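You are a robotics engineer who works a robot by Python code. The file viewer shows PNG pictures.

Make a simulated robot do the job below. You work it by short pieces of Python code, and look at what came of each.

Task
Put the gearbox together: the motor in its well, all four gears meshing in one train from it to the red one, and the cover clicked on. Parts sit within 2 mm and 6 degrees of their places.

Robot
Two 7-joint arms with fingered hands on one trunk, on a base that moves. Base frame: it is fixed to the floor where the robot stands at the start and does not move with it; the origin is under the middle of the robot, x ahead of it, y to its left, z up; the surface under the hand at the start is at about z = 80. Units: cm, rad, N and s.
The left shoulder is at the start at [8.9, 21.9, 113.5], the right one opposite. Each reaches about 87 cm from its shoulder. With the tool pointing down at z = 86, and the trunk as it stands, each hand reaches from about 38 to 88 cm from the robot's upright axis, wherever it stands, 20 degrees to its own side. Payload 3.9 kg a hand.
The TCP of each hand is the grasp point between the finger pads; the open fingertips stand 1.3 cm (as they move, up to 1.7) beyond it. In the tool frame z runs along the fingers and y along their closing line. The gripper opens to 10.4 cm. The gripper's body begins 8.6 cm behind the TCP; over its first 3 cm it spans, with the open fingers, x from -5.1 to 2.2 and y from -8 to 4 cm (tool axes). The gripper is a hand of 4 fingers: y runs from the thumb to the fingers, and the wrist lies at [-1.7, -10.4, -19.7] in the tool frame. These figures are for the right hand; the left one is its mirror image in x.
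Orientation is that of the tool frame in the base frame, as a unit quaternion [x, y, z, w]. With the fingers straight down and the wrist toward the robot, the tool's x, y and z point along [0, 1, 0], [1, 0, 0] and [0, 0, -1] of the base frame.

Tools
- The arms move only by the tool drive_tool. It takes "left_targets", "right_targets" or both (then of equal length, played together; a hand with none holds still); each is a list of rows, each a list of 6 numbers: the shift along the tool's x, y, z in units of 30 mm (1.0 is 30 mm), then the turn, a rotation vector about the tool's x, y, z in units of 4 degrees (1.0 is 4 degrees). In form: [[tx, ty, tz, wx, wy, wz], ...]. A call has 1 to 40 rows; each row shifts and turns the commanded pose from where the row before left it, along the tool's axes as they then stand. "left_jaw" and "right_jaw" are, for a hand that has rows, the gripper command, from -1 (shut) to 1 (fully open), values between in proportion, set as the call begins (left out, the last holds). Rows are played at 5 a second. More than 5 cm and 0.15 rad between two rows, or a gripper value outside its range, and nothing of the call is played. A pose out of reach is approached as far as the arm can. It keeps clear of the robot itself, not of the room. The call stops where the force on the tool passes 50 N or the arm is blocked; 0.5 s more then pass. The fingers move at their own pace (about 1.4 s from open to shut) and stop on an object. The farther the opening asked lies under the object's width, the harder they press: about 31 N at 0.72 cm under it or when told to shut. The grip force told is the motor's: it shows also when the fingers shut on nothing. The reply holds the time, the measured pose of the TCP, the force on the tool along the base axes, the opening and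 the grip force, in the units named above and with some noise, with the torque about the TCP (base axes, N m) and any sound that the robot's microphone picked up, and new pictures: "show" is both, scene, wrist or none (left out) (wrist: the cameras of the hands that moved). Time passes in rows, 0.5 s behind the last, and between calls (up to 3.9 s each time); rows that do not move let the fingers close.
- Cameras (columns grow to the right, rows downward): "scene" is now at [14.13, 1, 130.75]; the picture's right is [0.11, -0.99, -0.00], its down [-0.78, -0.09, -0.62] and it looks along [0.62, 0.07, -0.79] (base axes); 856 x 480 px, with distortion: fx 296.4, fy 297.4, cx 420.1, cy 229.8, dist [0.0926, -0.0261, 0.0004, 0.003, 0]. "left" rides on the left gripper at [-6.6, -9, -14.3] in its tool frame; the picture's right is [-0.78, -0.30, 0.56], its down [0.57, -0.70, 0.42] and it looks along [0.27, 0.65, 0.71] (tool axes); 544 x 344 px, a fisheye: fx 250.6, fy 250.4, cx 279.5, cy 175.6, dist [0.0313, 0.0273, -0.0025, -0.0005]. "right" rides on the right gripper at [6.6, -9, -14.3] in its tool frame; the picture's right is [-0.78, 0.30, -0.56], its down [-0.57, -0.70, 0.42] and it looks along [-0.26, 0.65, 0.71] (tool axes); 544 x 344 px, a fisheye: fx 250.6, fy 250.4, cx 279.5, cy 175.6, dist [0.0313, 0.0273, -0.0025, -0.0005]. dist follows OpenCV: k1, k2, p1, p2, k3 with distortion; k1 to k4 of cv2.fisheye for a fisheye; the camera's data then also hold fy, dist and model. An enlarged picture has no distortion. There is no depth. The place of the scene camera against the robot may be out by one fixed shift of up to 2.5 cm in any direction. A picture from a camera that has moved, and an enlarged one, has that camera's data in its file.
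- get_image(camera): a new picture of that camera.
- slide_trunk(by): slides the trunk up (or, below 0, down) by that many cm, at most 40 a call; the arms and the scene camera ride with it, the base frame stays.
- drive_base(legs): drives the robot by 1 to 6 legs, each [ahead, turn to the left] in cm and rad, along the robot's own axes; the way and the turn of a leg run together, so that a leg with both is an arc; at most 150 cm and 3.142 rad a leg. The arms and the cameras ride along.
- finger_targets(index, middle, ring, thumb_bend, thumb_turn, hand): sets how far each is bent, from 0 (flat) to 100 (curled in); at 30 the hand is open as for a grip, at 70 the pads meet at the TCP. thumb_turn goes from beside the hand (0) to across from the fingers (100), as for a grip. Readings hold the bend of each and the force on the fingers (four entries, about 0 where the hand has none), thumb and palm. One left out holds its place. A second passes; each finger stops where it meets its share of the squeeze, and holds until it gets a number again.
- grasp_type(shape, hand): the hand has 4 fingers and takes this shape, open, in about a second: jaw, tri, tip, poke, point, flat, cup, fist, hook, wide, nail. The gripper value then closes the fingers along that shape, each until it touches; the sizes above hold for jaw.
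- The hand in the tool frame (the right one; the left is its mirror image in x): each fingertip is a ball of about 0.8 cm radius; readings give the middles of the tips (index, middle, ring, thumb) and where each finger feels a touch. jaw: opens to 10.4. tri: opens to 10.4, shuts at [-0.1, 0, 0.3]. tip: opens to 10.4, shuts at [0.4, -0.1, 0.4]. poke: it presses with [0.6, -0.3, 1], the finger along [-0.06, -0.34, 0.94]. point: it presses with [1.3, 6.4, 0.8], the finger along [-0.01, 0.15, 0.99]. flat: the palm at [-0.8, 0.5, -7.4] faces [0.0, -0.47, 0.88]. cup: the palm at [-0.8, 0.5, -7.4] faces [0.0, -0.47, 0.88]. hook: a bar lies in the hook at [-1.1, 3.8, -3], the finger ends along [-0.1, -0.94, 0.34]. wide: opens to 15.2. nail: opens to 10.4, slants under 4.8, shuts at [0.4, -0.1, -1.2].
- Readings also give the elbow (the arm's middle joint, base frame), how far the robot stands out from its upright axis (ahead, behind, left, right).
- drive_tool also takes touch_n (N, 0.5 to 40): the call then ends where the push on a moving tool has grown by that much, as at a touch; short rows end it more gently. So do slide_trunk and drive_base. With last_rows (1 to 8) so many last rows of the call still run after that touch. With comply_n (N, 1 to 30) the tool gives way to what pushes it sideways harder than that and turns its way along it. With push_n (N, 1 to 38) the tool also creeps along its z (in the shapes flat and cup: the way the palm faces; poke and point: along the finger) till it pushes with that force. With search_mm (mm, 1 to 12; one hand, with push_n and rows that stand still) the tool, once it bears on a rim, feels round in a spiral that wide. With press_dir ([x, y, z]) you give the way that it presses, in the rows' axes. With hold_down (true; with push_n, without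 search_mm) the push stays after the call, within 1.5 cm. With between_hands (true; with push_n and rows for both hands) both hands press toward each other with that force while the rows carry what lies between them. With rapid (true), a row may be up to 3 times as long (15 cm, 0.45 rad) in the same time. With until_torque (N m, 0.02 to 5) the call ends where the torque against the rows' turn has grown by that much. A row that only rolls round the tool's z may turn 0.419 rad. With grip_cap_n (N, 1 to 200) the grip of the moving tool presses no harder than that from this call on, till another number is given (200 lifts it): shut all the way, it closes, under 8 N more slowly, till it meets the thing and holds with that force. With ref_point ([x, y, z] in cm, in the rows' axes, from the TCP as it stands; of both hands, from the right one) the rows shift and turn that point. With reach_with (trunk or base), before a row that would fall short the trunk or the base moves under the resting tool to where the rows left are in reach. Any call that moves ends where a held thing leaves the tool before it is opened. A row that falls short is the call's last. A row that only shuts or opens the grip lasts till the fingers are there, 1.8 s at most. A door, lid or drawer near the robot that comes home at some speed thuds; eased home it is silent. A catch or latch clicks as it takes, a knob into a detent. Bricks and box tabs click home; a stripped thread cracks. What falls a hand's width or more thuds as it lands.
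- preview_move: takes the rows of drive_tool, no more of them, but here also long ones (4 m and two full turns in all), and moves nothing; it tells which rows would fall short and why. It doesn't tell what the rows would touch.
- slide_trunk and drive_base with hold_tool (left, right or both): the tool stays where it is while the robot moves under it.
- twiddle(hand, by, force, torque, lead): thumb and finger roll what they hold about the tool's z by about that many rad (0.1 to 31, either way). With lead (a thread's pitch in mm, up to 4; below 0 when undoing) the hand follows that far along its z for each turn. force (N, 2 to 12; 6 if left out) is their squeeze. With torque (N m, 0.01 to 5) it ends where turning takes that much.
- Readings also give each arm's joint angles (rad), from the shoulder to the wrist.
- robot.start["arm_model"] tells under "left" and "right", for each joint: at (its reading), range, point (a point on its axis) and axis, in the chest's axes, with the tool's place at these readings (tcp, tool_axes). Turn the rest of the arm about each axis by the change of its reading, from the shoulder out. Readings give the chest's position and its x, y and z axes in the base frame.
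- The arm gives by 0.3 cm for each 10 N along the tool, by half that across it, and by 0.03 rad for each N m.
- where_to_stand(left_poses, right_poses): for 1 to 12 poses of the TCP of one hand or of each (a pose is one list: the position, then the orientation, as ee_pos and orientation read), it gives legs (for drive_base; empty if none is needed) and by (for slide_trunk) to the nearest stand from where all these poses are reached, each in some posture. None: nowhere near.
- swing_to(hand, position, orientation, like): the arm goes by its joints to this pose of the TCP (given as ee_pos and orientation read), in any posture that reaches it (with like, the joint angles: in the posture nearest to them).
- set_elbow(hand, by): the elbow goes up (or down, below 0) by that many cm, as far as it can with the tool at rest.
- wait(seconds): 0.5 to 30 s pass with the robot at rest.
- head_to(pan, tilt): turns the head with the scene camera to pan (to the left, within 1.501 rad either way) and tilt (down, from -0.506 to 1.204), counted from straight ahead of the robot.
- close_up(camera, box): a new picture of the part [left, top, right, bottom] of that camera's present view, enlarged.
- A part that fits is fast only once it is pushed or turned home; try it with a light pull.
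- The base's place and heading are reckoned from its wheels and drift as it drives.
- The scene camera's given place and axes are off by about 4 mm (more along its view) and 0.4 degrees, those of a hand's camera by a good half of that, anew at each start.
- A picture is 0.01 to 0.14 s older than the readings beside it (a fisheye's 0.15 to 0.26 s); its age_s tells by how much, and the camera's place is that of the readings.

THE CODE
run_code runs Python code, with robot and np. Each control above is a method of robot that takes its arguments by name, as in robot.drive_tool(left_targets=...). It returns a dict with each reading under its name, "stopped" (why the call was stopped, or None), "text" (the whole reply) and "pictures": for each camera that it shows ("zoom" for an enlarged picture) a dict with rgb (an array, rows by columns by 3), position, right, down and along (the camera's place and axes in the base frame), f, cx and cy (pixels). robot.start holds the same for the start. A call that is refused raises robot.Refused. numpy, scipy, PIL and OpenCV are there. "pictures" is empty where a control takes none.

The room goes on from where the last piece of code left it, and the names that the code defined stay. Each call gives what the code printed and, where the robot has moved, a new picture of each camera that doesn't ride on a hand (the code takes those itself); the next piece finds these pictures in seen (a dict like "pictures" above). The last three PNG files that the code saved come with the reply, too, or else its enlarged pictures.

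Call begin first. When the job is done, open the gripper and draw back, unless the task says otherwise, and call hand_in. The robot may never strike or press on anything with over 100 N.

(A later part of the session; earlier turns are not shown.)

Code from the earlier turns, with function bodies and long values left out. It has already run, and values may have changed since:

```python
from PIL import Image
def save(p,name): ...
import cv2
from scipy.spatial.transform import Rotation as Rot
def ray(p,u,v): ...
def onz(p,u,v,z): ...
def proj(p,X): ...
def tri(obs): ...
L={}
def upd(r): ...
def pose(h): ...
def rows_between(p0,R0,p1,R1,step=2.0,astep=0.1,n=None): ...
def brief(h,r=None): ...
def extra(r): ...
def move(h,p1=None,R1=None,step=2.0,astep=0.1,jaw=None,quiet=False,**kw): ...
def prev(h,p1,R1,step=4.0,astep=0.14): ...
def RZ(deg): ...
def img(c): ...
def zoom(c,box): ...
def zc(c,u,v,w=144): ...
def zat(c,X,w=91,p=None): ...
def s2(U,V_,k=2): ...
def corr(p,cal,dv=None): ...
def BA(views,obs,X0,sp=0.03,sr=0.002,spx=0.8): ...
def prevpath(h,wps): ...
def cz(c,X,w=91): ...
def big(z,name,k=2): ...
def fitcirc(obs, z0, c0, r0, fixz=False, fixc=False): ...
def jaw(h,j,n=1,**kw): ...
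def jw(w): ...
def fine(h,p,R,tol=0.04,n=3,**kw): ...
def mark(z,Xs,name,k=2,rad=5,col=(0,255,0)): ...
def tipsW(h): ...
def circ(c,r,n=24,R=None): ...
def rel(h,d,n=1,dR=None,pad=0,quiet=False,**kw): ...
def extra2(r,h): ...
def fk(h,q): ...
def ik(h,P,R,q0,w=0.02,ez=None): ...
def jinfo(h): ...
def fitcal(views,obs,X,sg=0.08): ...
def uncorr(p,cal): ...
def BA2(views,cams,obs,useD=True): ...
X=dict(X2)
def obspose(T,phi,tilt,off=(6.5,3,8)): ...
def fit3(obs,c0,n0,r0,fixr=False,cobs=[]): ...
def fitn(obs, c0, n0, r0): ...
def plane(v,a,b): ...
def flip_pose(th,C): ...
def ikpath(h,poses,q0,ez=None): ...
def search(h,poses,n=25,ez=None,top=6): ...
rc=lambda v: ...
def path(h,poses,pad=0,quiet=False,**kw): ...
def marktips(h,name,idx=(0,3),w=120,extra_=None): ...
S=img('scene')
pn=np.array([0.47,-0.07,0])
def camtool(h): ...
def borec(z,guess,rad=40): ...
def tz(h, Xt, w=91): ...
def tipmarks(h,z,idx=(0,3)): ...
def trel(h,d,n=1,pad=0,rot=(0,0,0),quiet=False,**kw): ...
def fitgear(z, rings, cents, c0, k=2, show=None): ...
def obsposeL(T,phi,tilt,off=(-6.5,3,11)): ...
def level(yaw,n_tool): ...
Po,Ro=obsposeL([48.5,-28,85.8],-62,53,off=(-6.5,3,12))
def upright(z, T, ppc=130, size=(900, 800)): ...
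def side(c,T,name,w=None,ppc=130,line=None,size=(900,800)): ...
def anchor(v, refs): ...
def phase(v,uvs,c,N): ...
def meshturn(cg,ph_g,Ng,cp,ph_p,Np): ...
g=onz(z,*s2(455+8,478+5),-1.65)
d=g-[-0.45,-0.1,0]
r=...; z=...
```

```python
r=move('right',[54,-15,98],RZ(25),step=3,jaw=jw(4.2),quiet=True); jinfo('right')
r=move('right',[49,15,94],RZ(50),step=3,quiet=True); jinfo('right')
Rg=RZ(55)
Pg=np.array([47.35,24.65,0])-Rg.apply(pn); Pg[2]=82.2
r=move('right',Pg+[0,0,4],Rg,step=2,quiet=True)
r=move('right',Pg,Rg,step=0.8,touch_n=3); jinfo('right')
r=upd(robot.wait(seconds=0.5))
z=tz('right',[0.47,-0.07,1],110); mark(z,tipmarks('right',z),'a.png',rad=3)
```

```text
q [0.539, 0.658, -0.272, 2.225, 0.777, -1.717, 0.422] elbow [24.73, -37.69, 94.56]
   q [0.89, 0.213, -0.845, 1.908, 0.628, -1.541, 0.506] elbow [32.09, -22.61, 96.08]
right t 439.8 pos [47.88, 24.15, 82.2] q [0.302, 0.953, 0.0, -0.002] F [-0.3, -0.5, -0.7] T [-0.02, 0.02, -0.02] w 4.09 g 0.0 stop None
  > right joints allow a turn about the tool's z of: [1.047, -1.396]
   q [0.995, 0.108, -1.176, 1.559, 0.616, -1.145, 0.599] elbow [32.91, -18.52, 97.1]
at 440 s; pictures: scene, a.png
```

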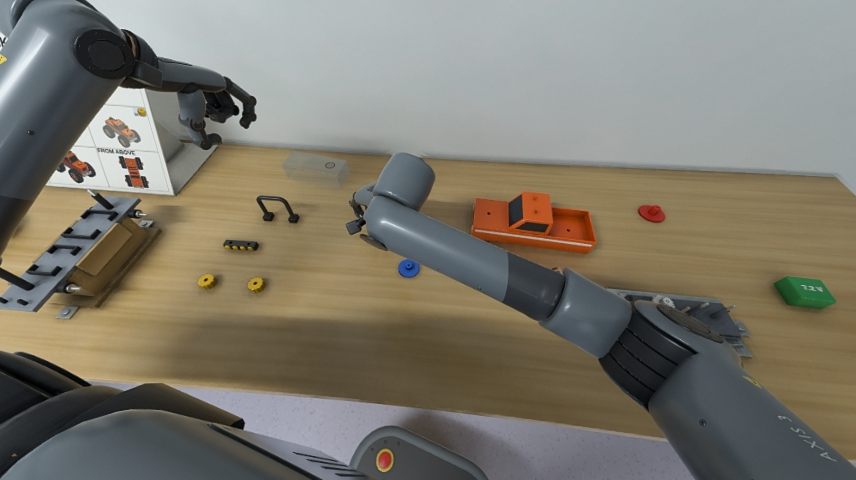

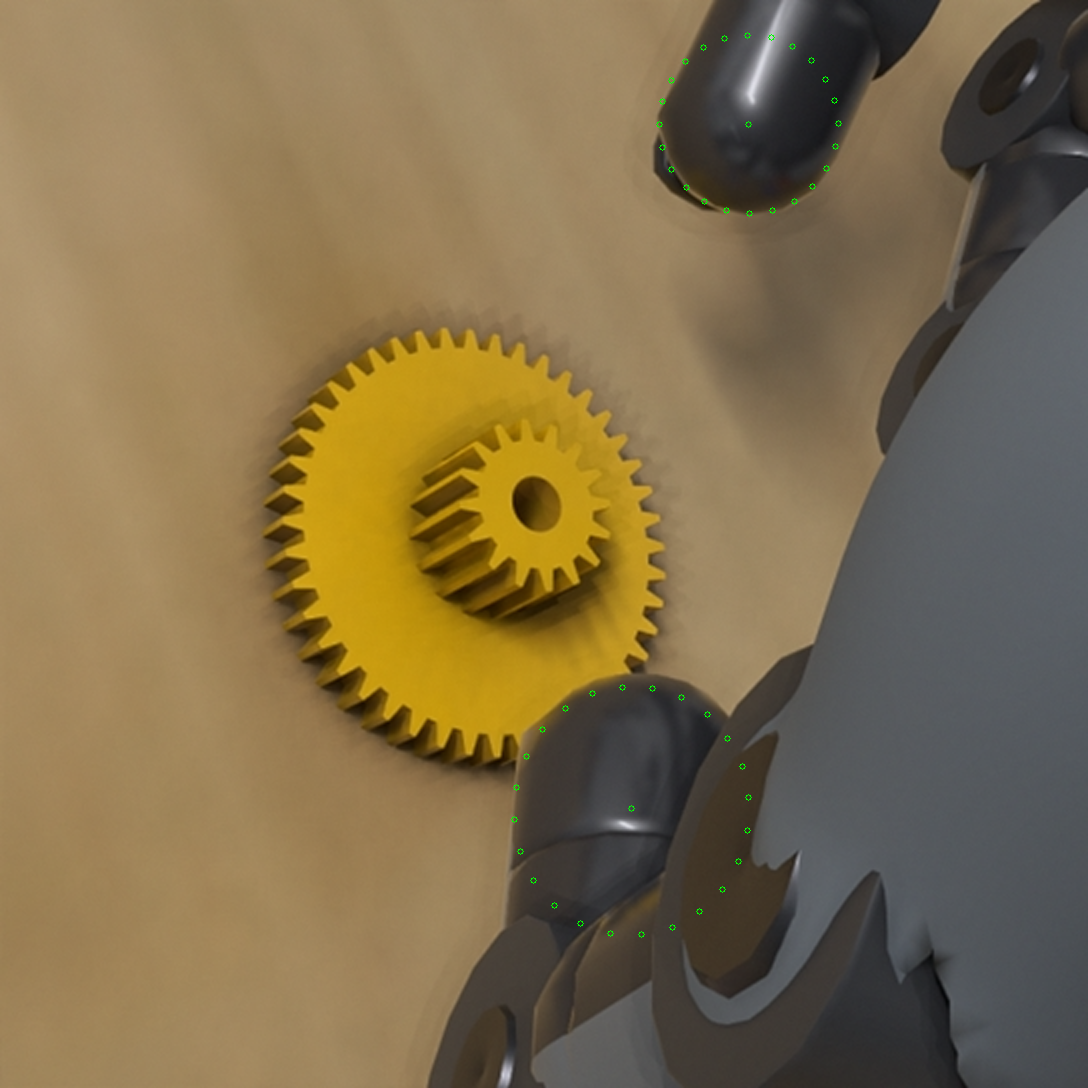

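```python
g=onz(z,*s2(536,503),82.2-81.31);print(g)
d=g-[0.45,-0.1,0]; d[2]=0; print(d)
r=trel('right',d+[0,0,0.5],n=2,quiet=True)
r=trel('right',[0,0,1.5],n=6,touch_n=3,quiet=True)
r=trel('right',[0,0,1.0],n=14,touch_n=2.5)
r=upd(robot.wait(seconds=0.6)); brief('right'); extra2(r,'right')
z=tz('right',[0.47,-0.07,-1],110); mark(z,np.r_[tipmarks('right',z),[[0.45,-0.1,-1.65]]],'a.png',rad=3)
```

```text
[ 0.682 -0.184  0.89 ]
[ 0.232 -0.084  0.   ]
right t 446.0 pos [47.63, 24.32, 79.61] q [0.303, 0.953, 0.001, -0.002] F [0.4, -0.6, 1.4] T [0.02, -0.03, 0.0] w 4.19 g 0.2 stop stopped in row 14 (right hand): the force on the tool changed by as much as was asked; the commanded pose now lies on the row's line, as far along as the tool got
  > right_touch: [[1.41, 2.35, -0.45], -, -, -]
right t 446.6 pos [47.63, 24.33, 79.61] q [0.302, 0.953, 0.001, -0.002] F [-0.3, -0.5, 1.1] T [0.04, -0.02, -0.01] w 4.19 g 0.1 stop None
  > right_mean force: [-0.15, -0.4, 0.81]
  > right_touch: [[1.48, 2.3, -0.4], -, -, -]
at 447 s; pictures: scene, a.png
```

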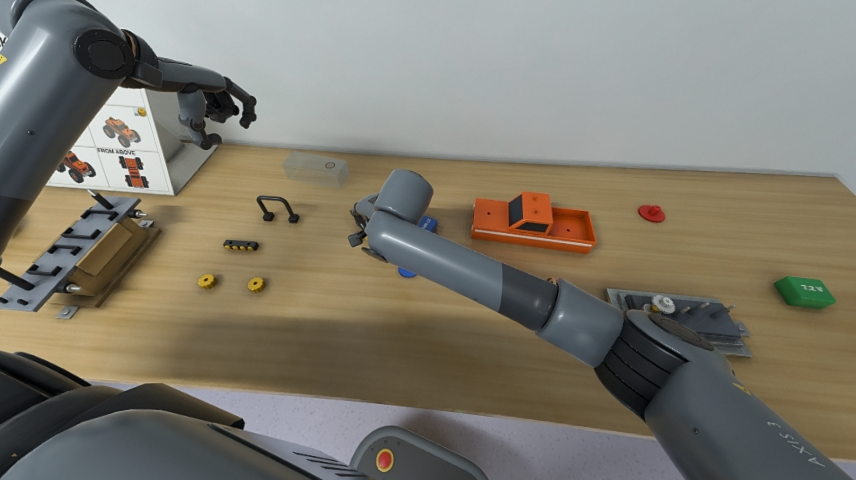

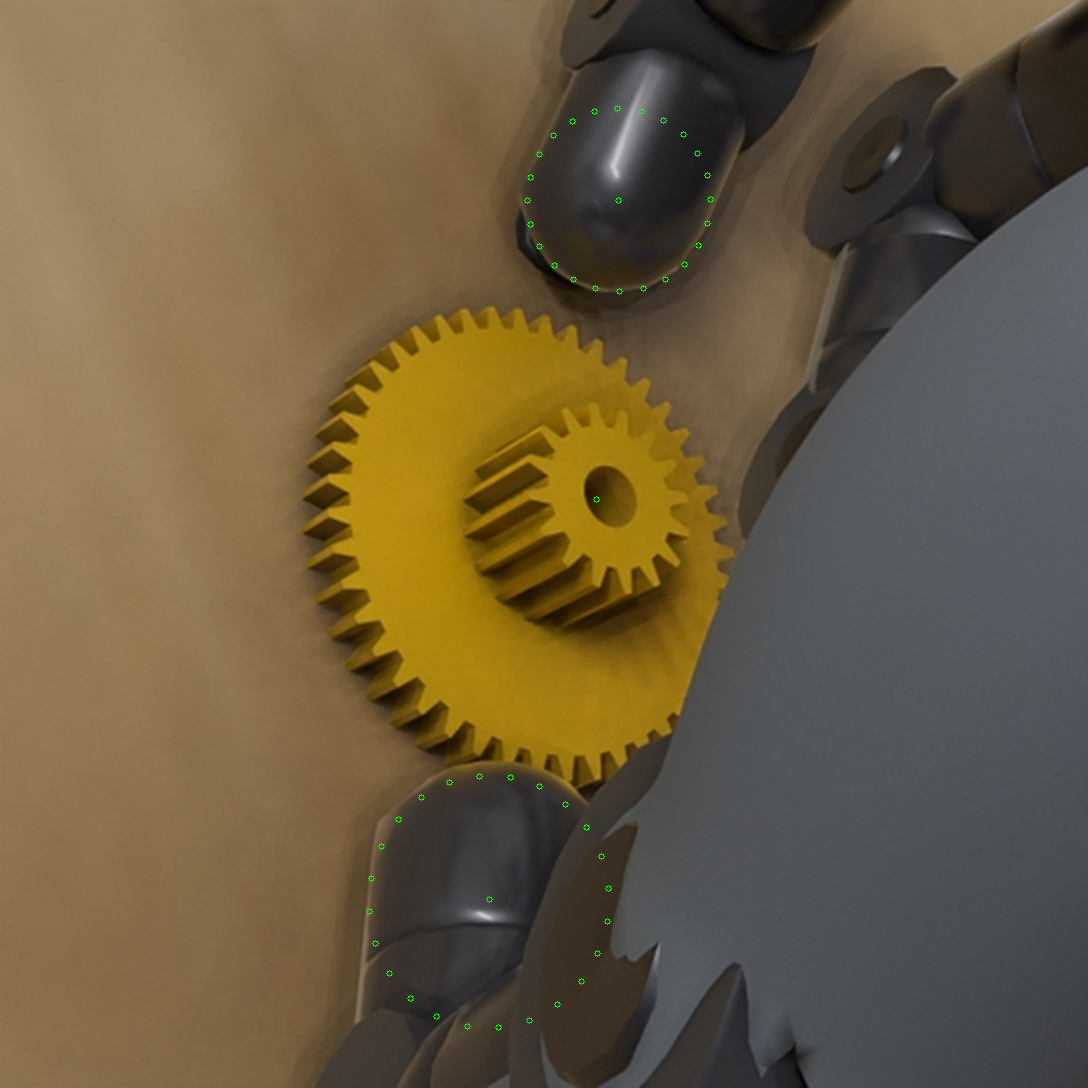

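```python
g=onz(z,*s2(610,496),-1.68);print(g)
d=g-[0.45,-0.1,0]; d[2]=0
r=trel('right',d,n=1,quiet=True)
r=jaw('right',-1,n=10,grip_cap_n=5,push_n=3); brief('right'); extra2(r,'right'); print(L['right_fingertips'],L['right_finger forces'])
r=rel('right',[0,0,1.0],n=3,pad=2); print(L['right_fingertips'],L['right_finger forces'])
r=upd(robot.wait(seconds=3))
z2=tz('right',[0.47,-0.07,-1],91); big(z2,'a.png')
```

```text
[ 0.368 -0.032 -1.68 ]
right t 450.3 pos [47.78, 24.41, 79.72] q [0.303, 0.953, 0.0, -0.002] F [0.3, -0.5, 2.9] T [-0.03, 0.02, 0.01] w 2.85 g 4.7 stop None
  > right_mean force: [-0.11, -0.73, 3.08]
  > right_touch: [[0.58, 1.63, -0.63], -, -, [0.31, -1.83, -0.61]]
[[0.87, 2.09, -1.12], [-1.06, -0.2, -5.49], [-3.01, -0.56, -6.26], [0.09, -2.43, -1.27]] [5.7, 0.0, 0.0, 0.0, 6.0, 0.0]
right t 451.4 pos [47.82, 24.33, 80.49] q [0.302, 0.953, 0.0, -0.002] F [0.4, -0.4, -0.1] T [0.0, 0.01, 0.0] w 2.79 g 5.0 stop None
  > right_mean force: [-0.02, -0.13, -0.2]
  > right_touch: [[0.53, 1.62, -0.46], -, -, [0.42, -1.83, -0.41]]
[[0.88, 2.0, -1.23], [-1.06, -0.2, -5.49], [-3.01, -0.56, -6.26], [0.08, -2.32, -1.3]] [4.4, 0.0, 0.0, 0.0, 4.4, 0.1]
at 454 s; pictures: scene, a.png
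```

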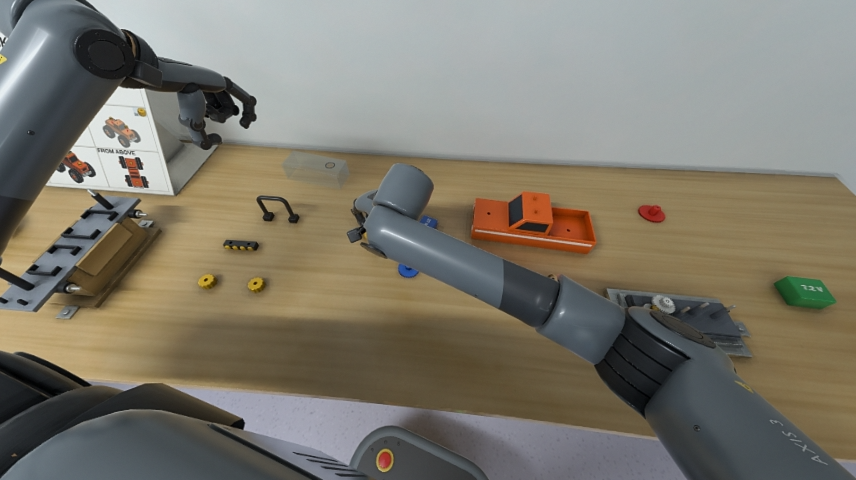

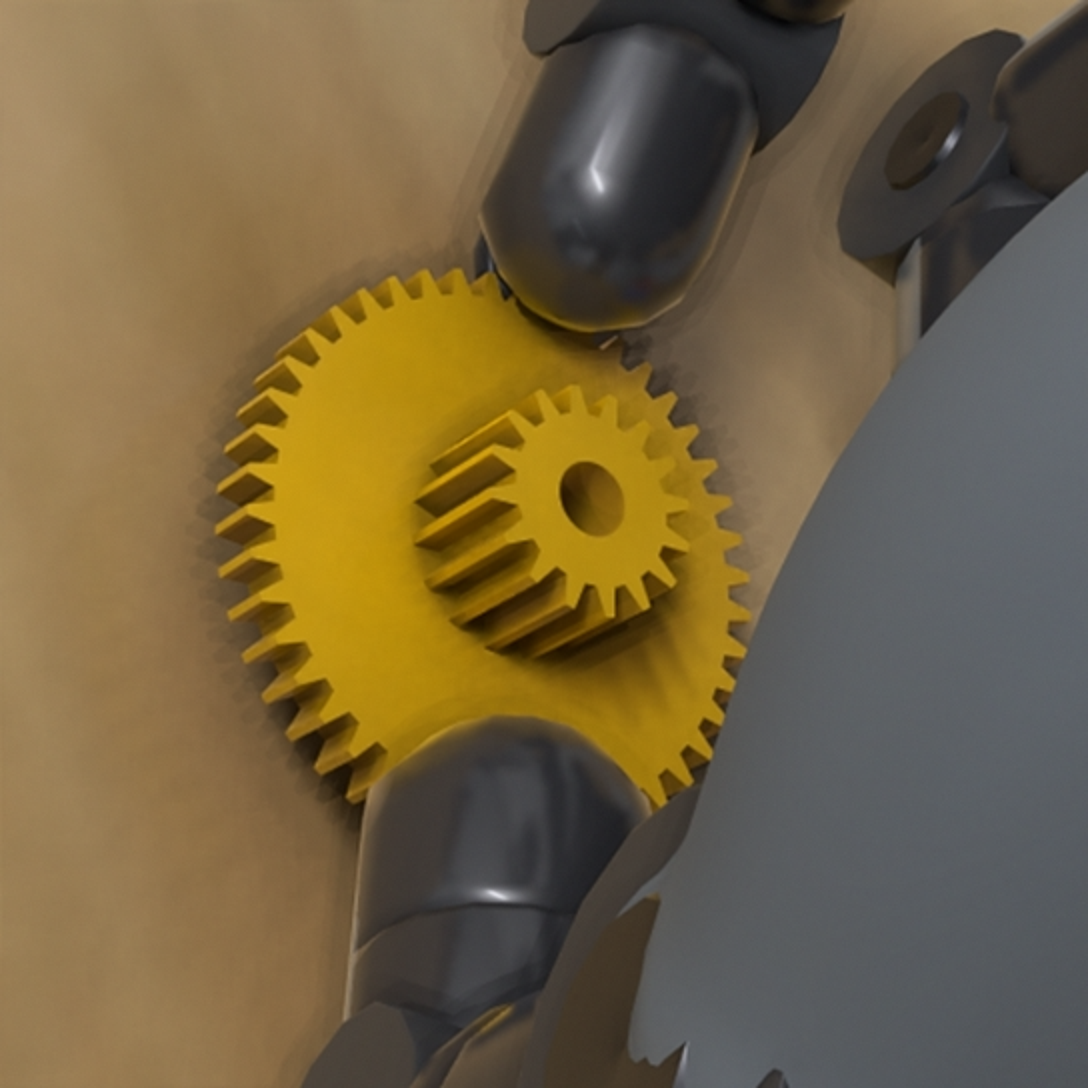

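```python
dt=[(243,500),(244,538),(248,464),(258,427),(271,389),(289,358),(311,330),(335,307),(362,289),(394,277),(426,269),(458,268),(494,272),(649,365),(675,396),(698,430),(718,465),(733,501),(742,539),(750,578),(751,617),(262,596),(276,637),(297,677),(323,714),(352,746)]
gb,gn=fitgear(z2,[(1.84,0.4,dt)],[(1.3,(591,498))],[0.45,-0.15,-0.35])
r=rel('right',[0,0,3.8],n=5,quiet=True)
r=move('right',[45.5,5,84.3],RZ(35),step=1.2,astep=0.05,quiet=True)
if not r['stopped']: r=move('right',[44,-13,84.5],RZ(10),step=1.2,astep=0.05,quiet=True)
R1=level(-5,gn); P1=np.array([X['p2'][0],X['p2'][1],88.8])-R1.apply(gb); print(P1)
if not r['stopped']: r=rel('right',[0,0,4.5],n=5,quiet=True)
if not r['stopped']: r=move('right',P1,R1,step=1.2,astep=0.04); jinfo('right')
r=upd(robot.head_to(pan=-0.5,tilt=0.9))
```

```text
bottom [ 0.467 -0.168 -0.333] axis [ 0.023  0.01  -1.   ] tilt 1.4 maxres 0.036
[ 48.087 -29.975  88.458]
right t 467.8 pos [48.0, -30.02, 88.37] q [0.739, 0.674, 0.013, -0.003] F [-0.2, -0.3, 0.3] T [0.02, 0.01, 0.0] w 2.79 g 4.9 stop None
  > right_touch: [[0.4, 1.68, -0.44], -, -, [0.21, -1.7, -0.52]]
  > right joints allow a turn about the tool's z of: [0.698, -4.014]
   q [-0.04, 0.646, -0.03, 2.389, 0.431, -1.587, 0.55] elbow [8.7, -39.67, 89.09]
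at 469 s; pictures: scene
```

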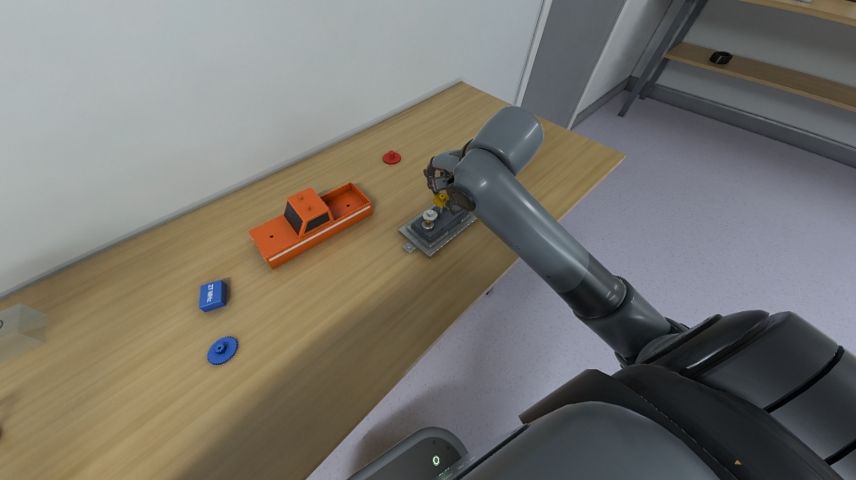

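```python
def observer_in():
    r=upd(robot.grasp_type(shape='fist',hand='left'))
    Pa=Po+[-3,12,11]
    r=upd(robot.swing_to(hand='left',position=[float(x) for x in Pa],orientation=[float(x) for x in Ro.as_quat()],like=[0.6,1.15,-0.95,2.24,-0.675,0.021,1.742]))
    r=move('left',Po,Ro,step=1.5,touch_n=4); jinfo('left')
observer_in()
r=rel('right',[0,0,-1.75],n=7,pad=2,touch_n=2)
T2=X['p2'].copy()
ul=side('left',T2,'a.png',line=T2); us=side('scene',T2,'b.png',ppc=100)
zr=cz('right',T2+[-0.3,1.0,0],125); big(zr,'c.png')
print(ul['right'],us['right'])
```

```text
left t 480.9 pos [49.02, -14.68, 90.55] q [0.869, 0.215, 0.108, 0.433] F [0.1, 0.2, -0.4] T [-0.01, 0.0, -0.01] w 0.04 g 0.1 stop None
  > right_touch: [[0.44, 1.53, -0.46], -, -, [0.0, -1.7, -0.52]]
  > left joints allow a turn about the tool's z of: [5.061, -1.396]
   q [0.45, 0.56, -1.007, 1.855, -0.555, -0.04, 1.223] elbow [21.95, 34.21, 90.26]
right t 483.2 pos [47.98, -30.12, 86.77] q [0.739, 0.673, 0.012, -0.003] F [-0.5, 0.2, -0.4] T [0.02, 0.01, -0.02] w 2.64 g 4.8 stop None
  > right_mean force: [-0.08, 0.1, -0.23]
  > right_touch: [[0.35, 1.61, -0.44], -, -, [-0.05, -1.85, -0.5]]
[-0.902 -0.432  0.   ] [-0.584 -0.812  0.   ]
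at 483 s; pictures: scene, a.png, b.png, c.png
```

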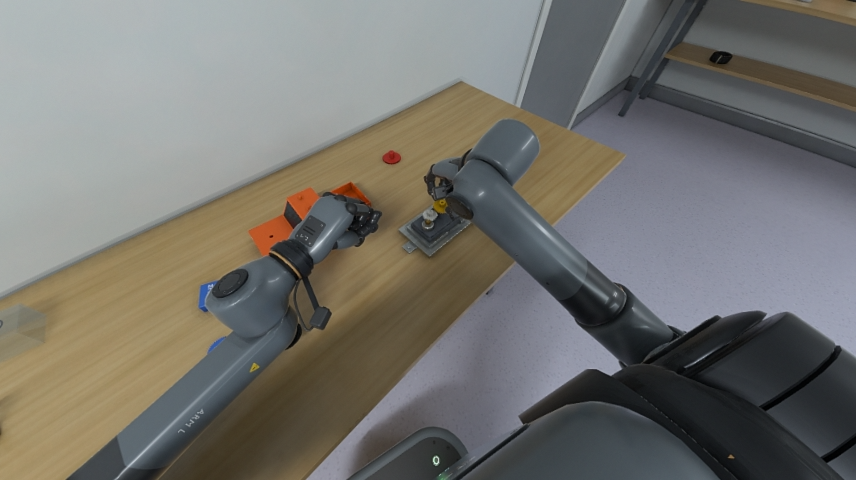

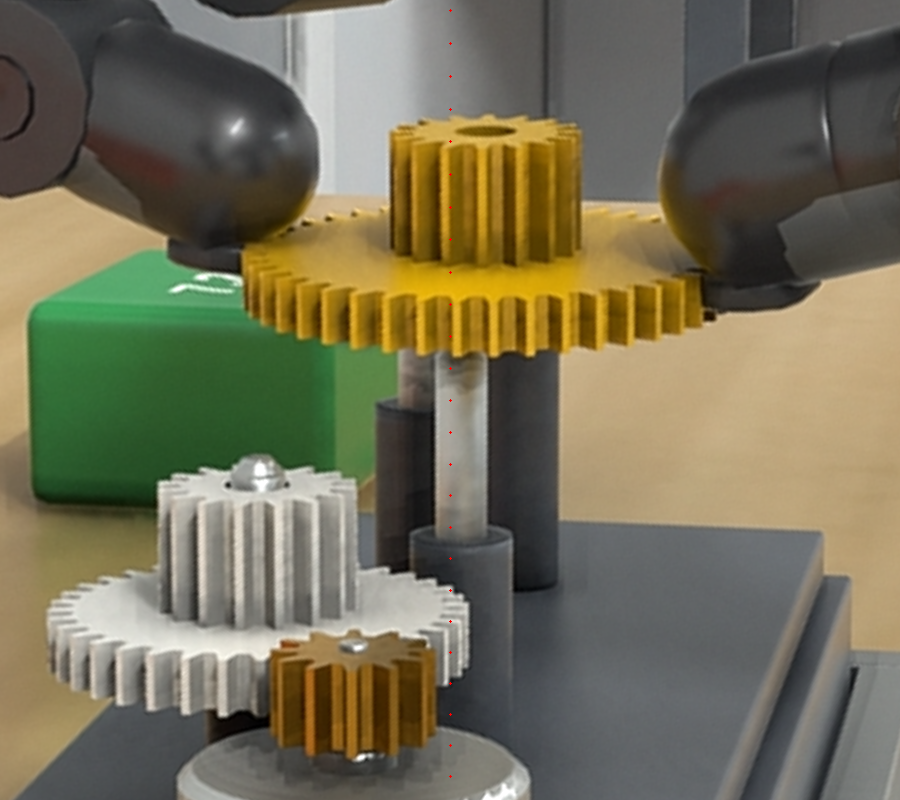

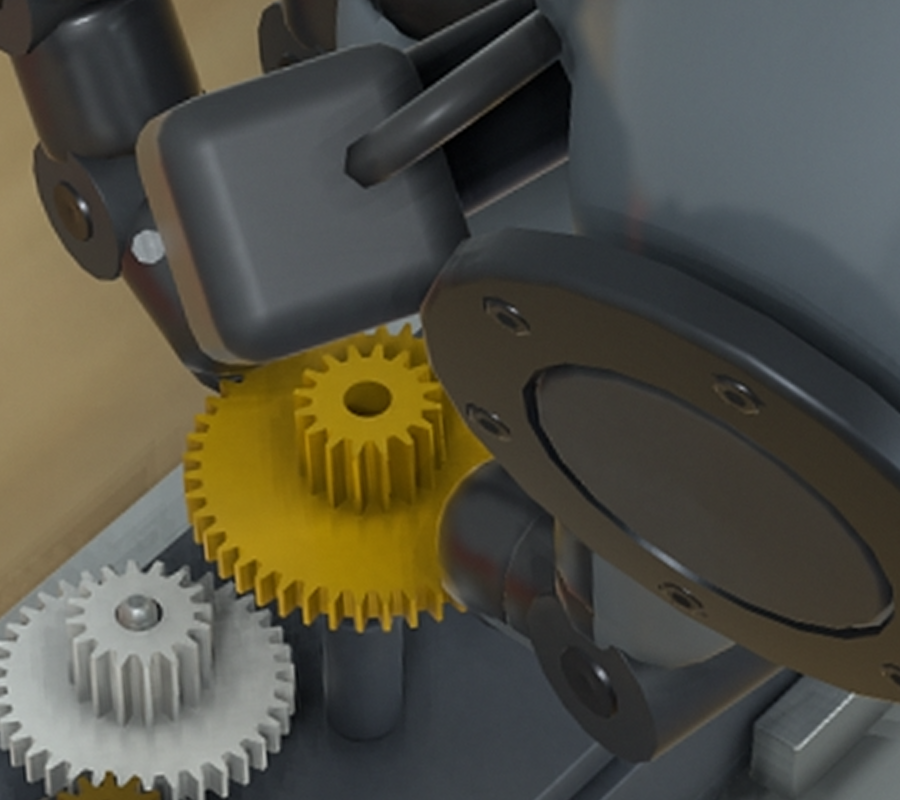

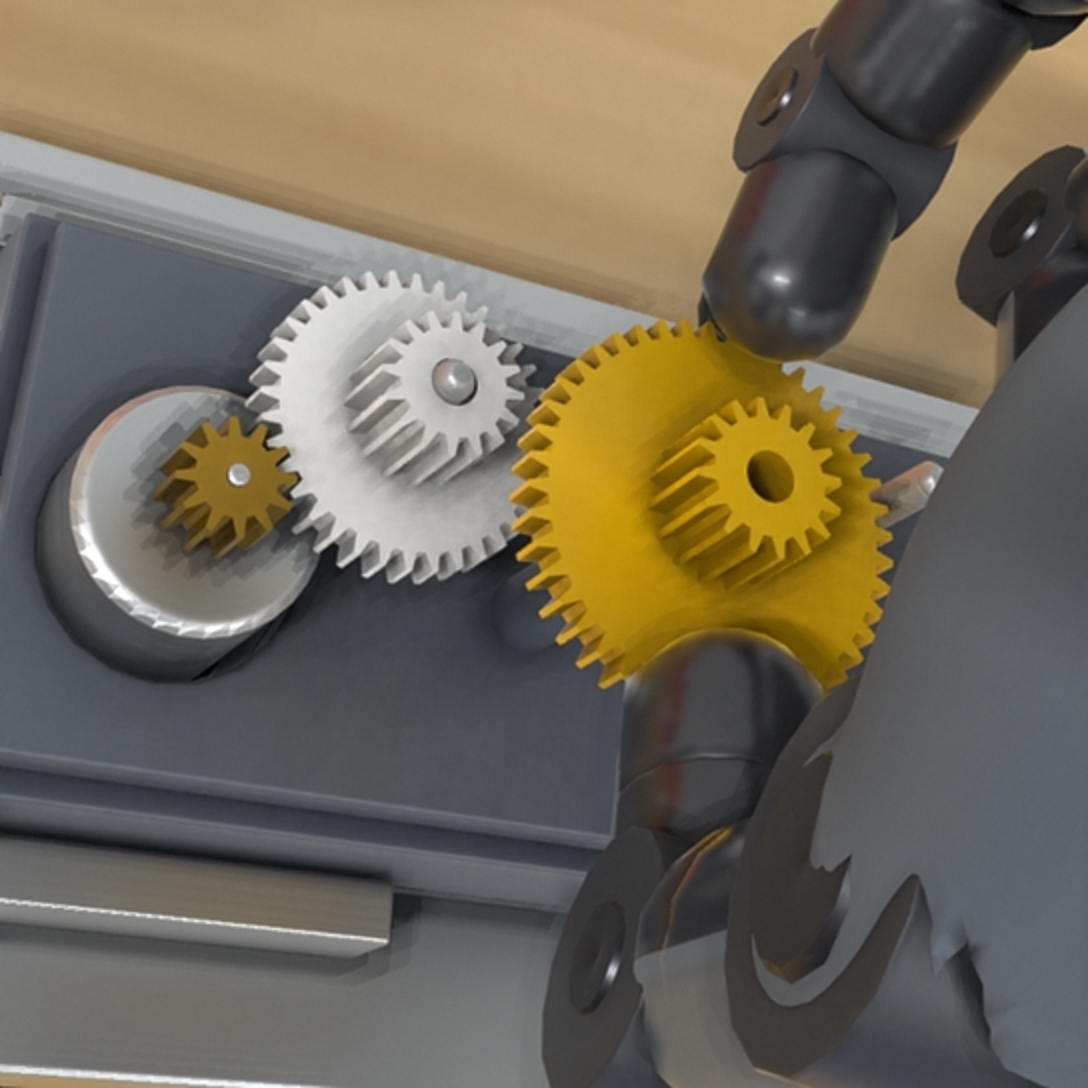

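```python
al=anchor(ul,[(X['p1'],(259,477)),(X['shaft'],(354,647)),(X['p2']-[0,0,1.42],(461,538))])
as_=anchor(us,[(X['p1'],(138,609))]); print(proj(as_,[X['p2']-[0,0,2.5]]))
ar=anchor(zr,[(X['shaft'],s2(238,474)),(X['p1'],s2(456,379)),(X['p3'],s2(926,478))])
bt,res_=tri([(al,486,131),(as_,367,398),(ar,*s2(771,475))]);print(bt,res_,'offset',bt-X['p2'])
print(tri([(al,486,131),(ar,*s2(771,475))])[0]-X['p2'],tri([(al,486,131),(as_,367,398)])[0]-X['p2'])
# top-down redraw for tooth phases
def topdown(z,c,name=None,ppc=200,half=2.6):
    n=int(2*half*ppc);g=(np.arange(n)-n/2)/ppc
    xx,yy=np.meshgrid(-g,-g,indexing='ij')
    P=np.c_[c[0]+xx.ravel(),c[1]+yy.ravel(),np.full(n*n,c[2])]
    uv=proj(z,P).reshape(n,n,2).astype(np.float32)
    im=cv2.remap(z['rgb'],uv[...,0],uv[...,1],cv2.INTER_CUBIC)
    if name: Image.fromarray(im).save(name)
    return im
def ringphase(z,c,r,N,a0,a1):
    a=np.radians(np.linspace(a0,a1,600)); P=np.c_[c[0]+r*np.cos(a),c[1]+r*np.sin(a),np.full(len(a),c[2])]
    uv=proj(z,P).astype(np.float32); g=cv2.remap(z['rgb'].astype(np.float32).sum(2),uv[:,:1],uv[:,1:],cv2.INTER_LINEAR).ravel()
    g=(g-g.mean())*np.hanning(len(a)); m=(g*np.exp(1j*N*a)).sum(); print('  ring',np.degrees(np.angle(m)/N).round(2),(abs(m)/np.abs(g).sum()).round(2)); return np.degrees(np.angle(m)/N)
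cw=onz(ar,*s2(453,382),X['p1'][2]-0.1); print(cw)
ph_w=phase(ar,[s2(*a) for a in [(524,396),(517,424),(501,443),(477,453),(451,450),(519,367),(504,342),(482,322),(457,311),(431,311),(408,320)]],cw,16)
cy_=bt-[0,0,0.9]
ph_y=phase(ar,[s2(*a) for a in [(531,480),(532,508),(535,453),(541,426),(551,401),(566,378),(582,359),(602,344),(621,332),(537,537),(548,567),(560,596)]],cy_,44)
ph_y2=ringphase(ar,cy_,1.76,44,50,130)
dth=meshturn(X['p2'],ph_y2,44,X['p1'],ph_w,16)
```

```text
anchor res [array([-0.5, -1.2]), array([-1.5, -1.1]), array([1.7, 2.1])]
[[364.201 669.51 ]]
  anchor res [array([-0.8, -0.5]), array([-1.5, -0.9]), array([1.8, 1.3])]
[ 47.717 -29.414  88.15 ] [0.005782133213910795, 0.011052017116517878, 0.006109583645943977] offset [-0.24   0.088  1.793]
[-0.234  0.085  1.795] [-0.245  0.094  1.793]
[ 48.486 -27.184  85.757]
  phase -5.1 coherence 0.96
  phase 2.16 coherence 0.79
  ring 3.86 0.69
  turn gear by 1.7 deg of pitch 8.181818181818182
at 483 s; pictures: none, as the robot has not moved
```

```python
def about(h,d,dR,pt_tool,n=2,**kw):
    P,R=pose(h); c=R.apply(pt_tool); d=np.array(d,float)+c-Rot.from_rotvec(dR).apply(c)
    return rel(h,d,n=n,dR=np.array(dR,float),**kw)
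r=about('right',[0.23,-0.09,-0.1],[0,0,np.radians(2.2)],gb,pad=2)
ul=side('left',T2,'a.png')
r=rel('right',[0,0,-0.85],n=12,pad=2,touch_n=2)
ul=side('left',T2,'b.png')
```

```text
right t 484.0 pos [48.34, -30.07, 86.54] q [0.728, 0.686, 0.013, -0.003] F [0.1, 0.0, 0.5] T [-0.03, 0.03, -0.01] w 2.64 g 4.9 stop None
  > right_mean force: [0.32, -0.17, -0.27]
  > right_touch: [[0.35, 1.61, -0.51], -, -, [-0.03, -1.84, -0.54]]
right t 487.0 pos [48.31, -30.03, 85.8] q [0.728, 0.686, 0.013, -0.003] F [-1.1, -0.1, 0.7] T [-0.01, -0.03, -0.03] w 2.67 g 4.3 stop None
  > right_mean force: [-0.32, -0.02, 0.02]
  > right_touch: [[0.36, 1.46, -0.47], -, -, [0.04, -1.84, -0.43]]
at 487 s; pictures: scene, a.png, b.png
```

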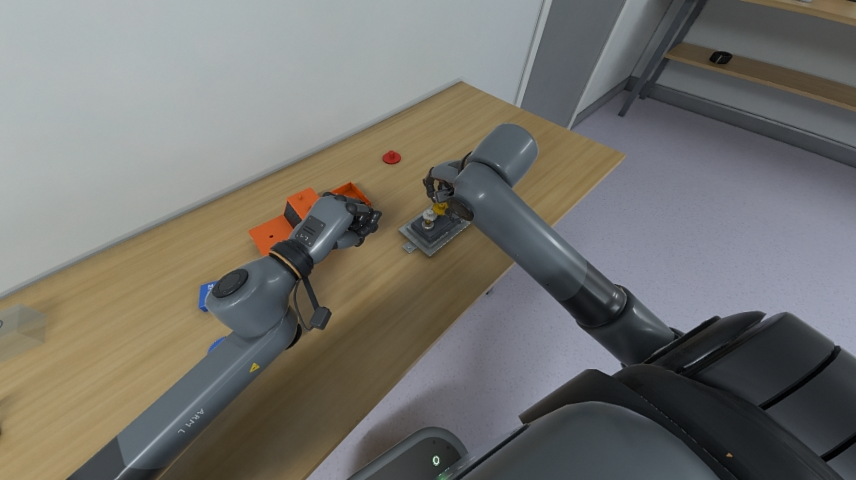

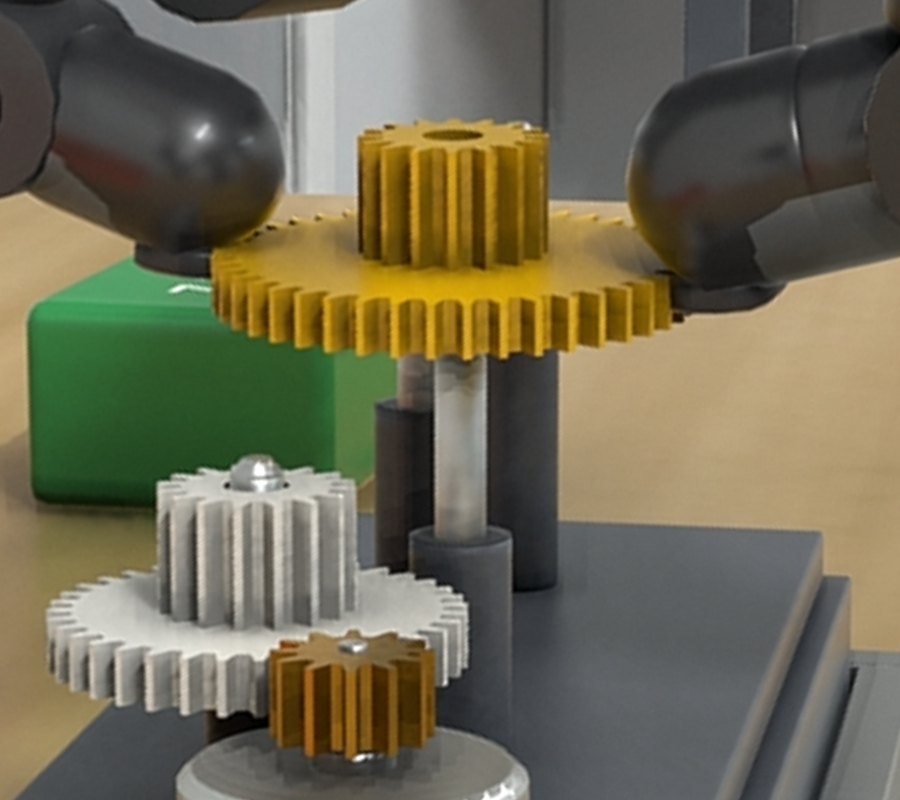

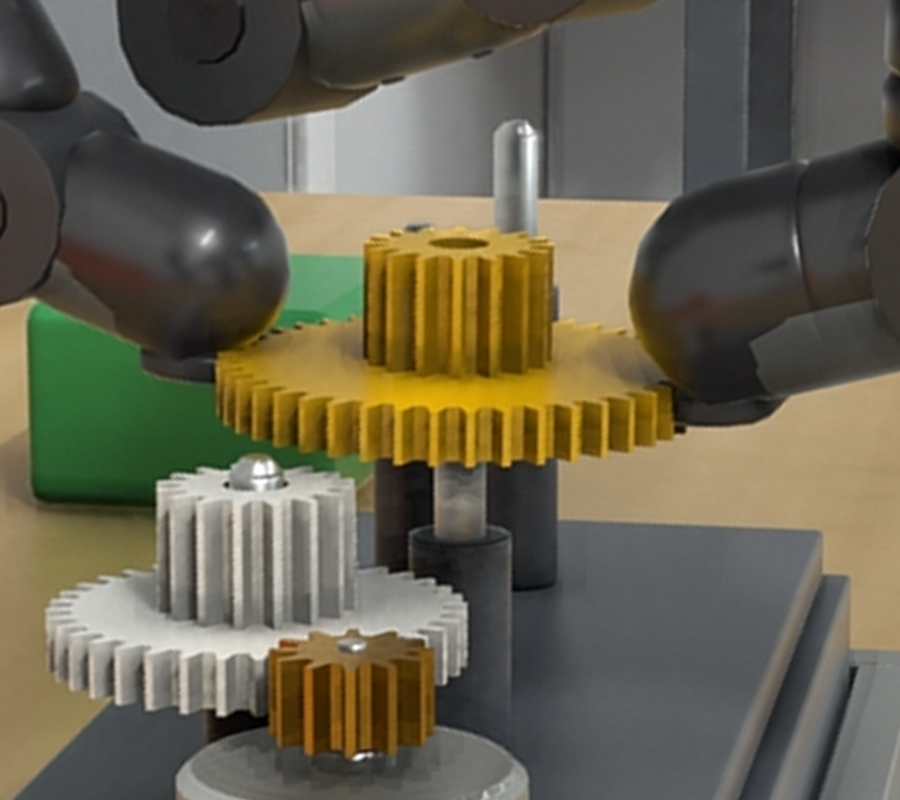

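```python
r=rel('right',[-0.02,0,-1.05],n=15,pad=2,touch_n=2.5)
ul=side('left',T2-[0,0,0.6],'a.png')
zr=cz('right',T2+[-0.2,0.8,-0.7],91); big(zr,'b.png')
```

```text
right t 490.6 pos [48.22, -30.09, 84.79] q [0.728, 0.686, 0.012, -0.002] F [-1.0, 0.5, 2.7] T [0.0, -0.04, 0.0] w 2.72 g 5.3 stop None
  > right_mean force: [-0.36, 0.2, 1.23]
  > right_touch: [[0.41, 1.53, -0.51], -, -, [0.09, -1.81, -0.46]]
at 491 s; pictures: scene, a.png, b.png
```

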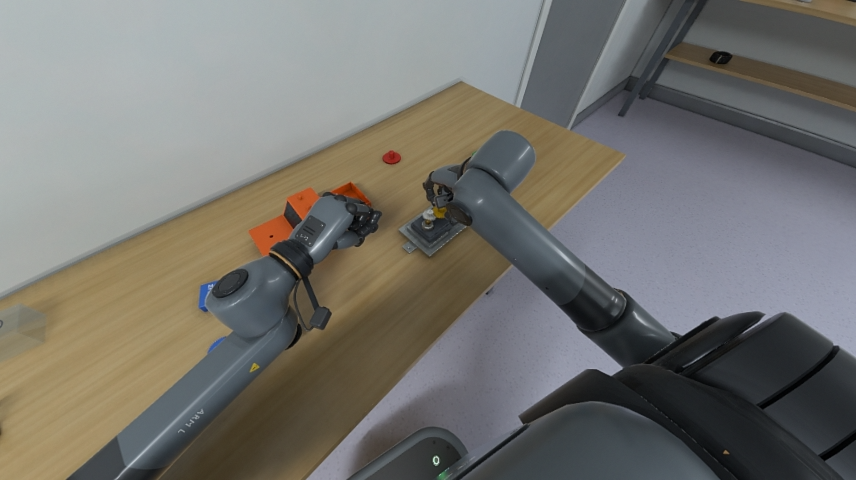

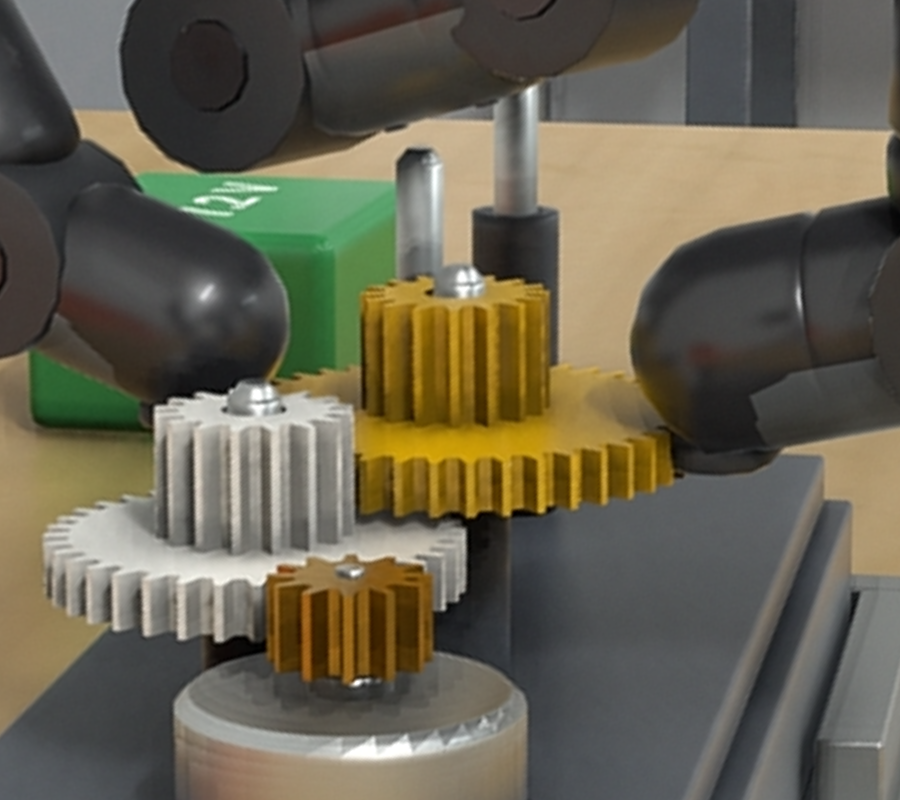

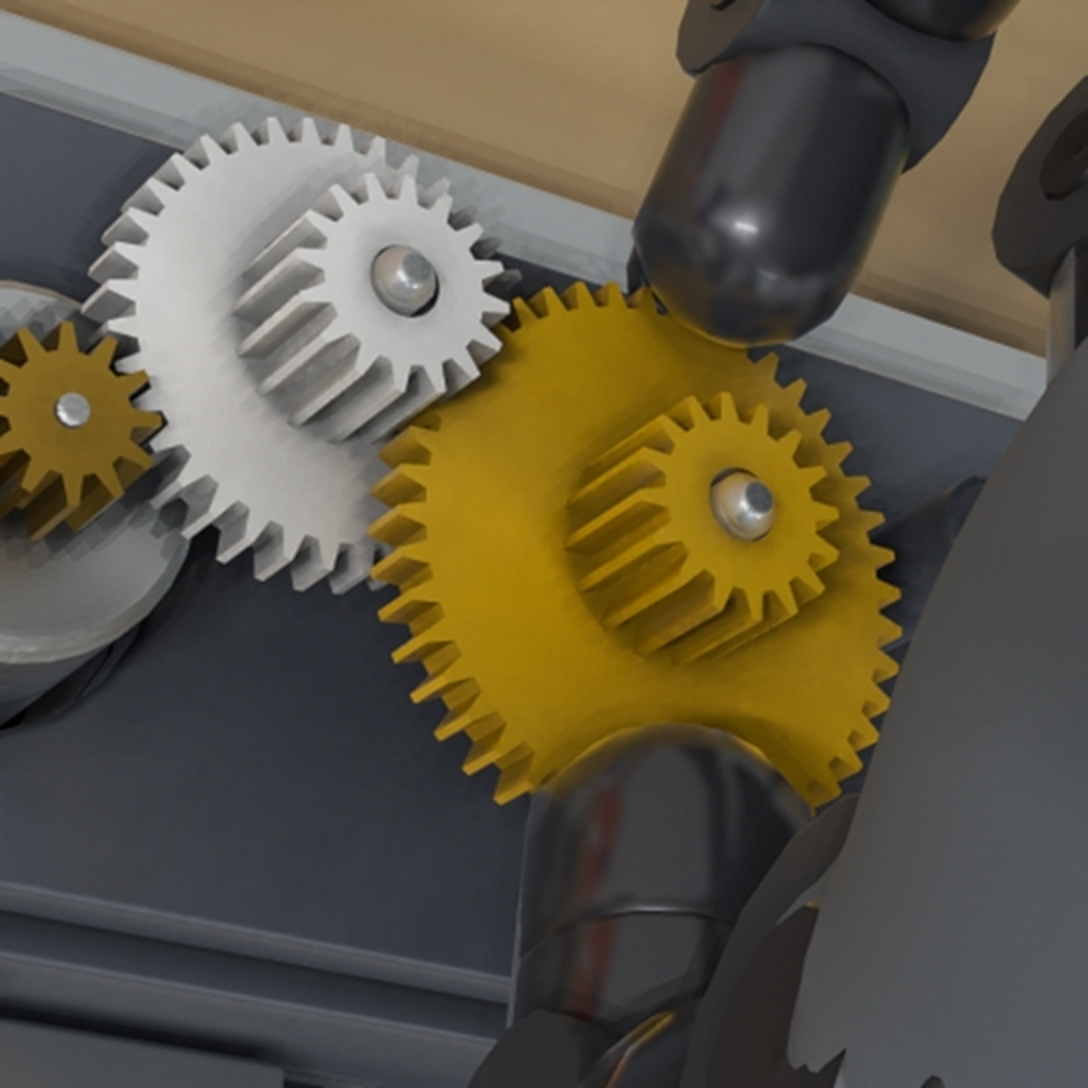

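```python
r=jaw('right',jw(3.7),n=4); brief('right'); extra2(r,'right')
r=rel('right',[0,0,5],n=10,touch_n=3)
ul=side('left',T2-[0,0,0.6],'a.png')
def observer_out():
    r=move('left',Po+[-3,12,12],Ro,step=2,quiet=True)
    r=upd(robot.swing_to(hand='left',position=[48,48,100.],orientation=[float(x) for x in RZ(0).as_quat()],like=[-0.199,1.229,0.514,2.132,1.127,-1.434,0.481])); brief('left')
observer_out()
r=upd(robot.head_to(pan=0.35,tilt=0.9))
B0=onz(S,408.5,268,80.4)+[0.6,-1.2,0]; print(B0)
r=jaw('right',jw(4.6),n=3); print(L['right_fingertips'],L['right_gripper_width'])
r=move('right',[48,-15,92],RZ(25),step=3,quiet=True); jinfo('right')
Rg=RZ(60)
Pg=B0-Rg.apply(pn); Pg[2]=82.6
r=move('right',Pg+[0,0,6],Rg,step=3,quiet=True); jinfo('right')
z=cz('right',B0,120); big(z,'b.png')
```

```text
right t 492.2 pos [48.23, -30.07, 84.76] q [0.728, 0.686, 0.012, -0.002] F [-0.5, 0.4, 1.4] T [-0.03, -0.04, 0.0] w 3.72 g 0.1 stop None
  > right_mean force: [-0.3, 0.02, 0.74]
  > right_touch: [-, [-1.55, 1.49, -2.31], -, -]
right t 494.6 pos [48.37, -30.18, 89.69] q [0.728, 0.686, 0.011, -0.003] F [0.7, 0.6, 0.7] T [-0.03, 0.02, 0.01] w 3.72 g 0.0 stop None
left t 499.4 pos [48.01, 48.09, 100.0] q [0.707, 0.707, -0.001, 0.001] F [0.1, -0.4, -0.1] T [0.02, -0.03, 0.03] w 0.04 g 0.1 stop None
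[42.136 14.588 80.4  ]
[[0.98, 3.0, -1.15], [-1.09, -0.3, -4.6], [-2.99, -0.75, -5.45], [-0.04, -3.12, -1.34]] 4.49
   q [0.26, 0.641, -0.298, 2.426, 0.63, -1.662, 0.417] elbow [17.37, -38.41, 90.54]
   q [0.686, 0.236, -0.937, 2.063, 0.562, -1.494, 0.372] elbow [27.77, -24.24, 91.6]
at 506 s; pictures: scene, a.png, b.png
```

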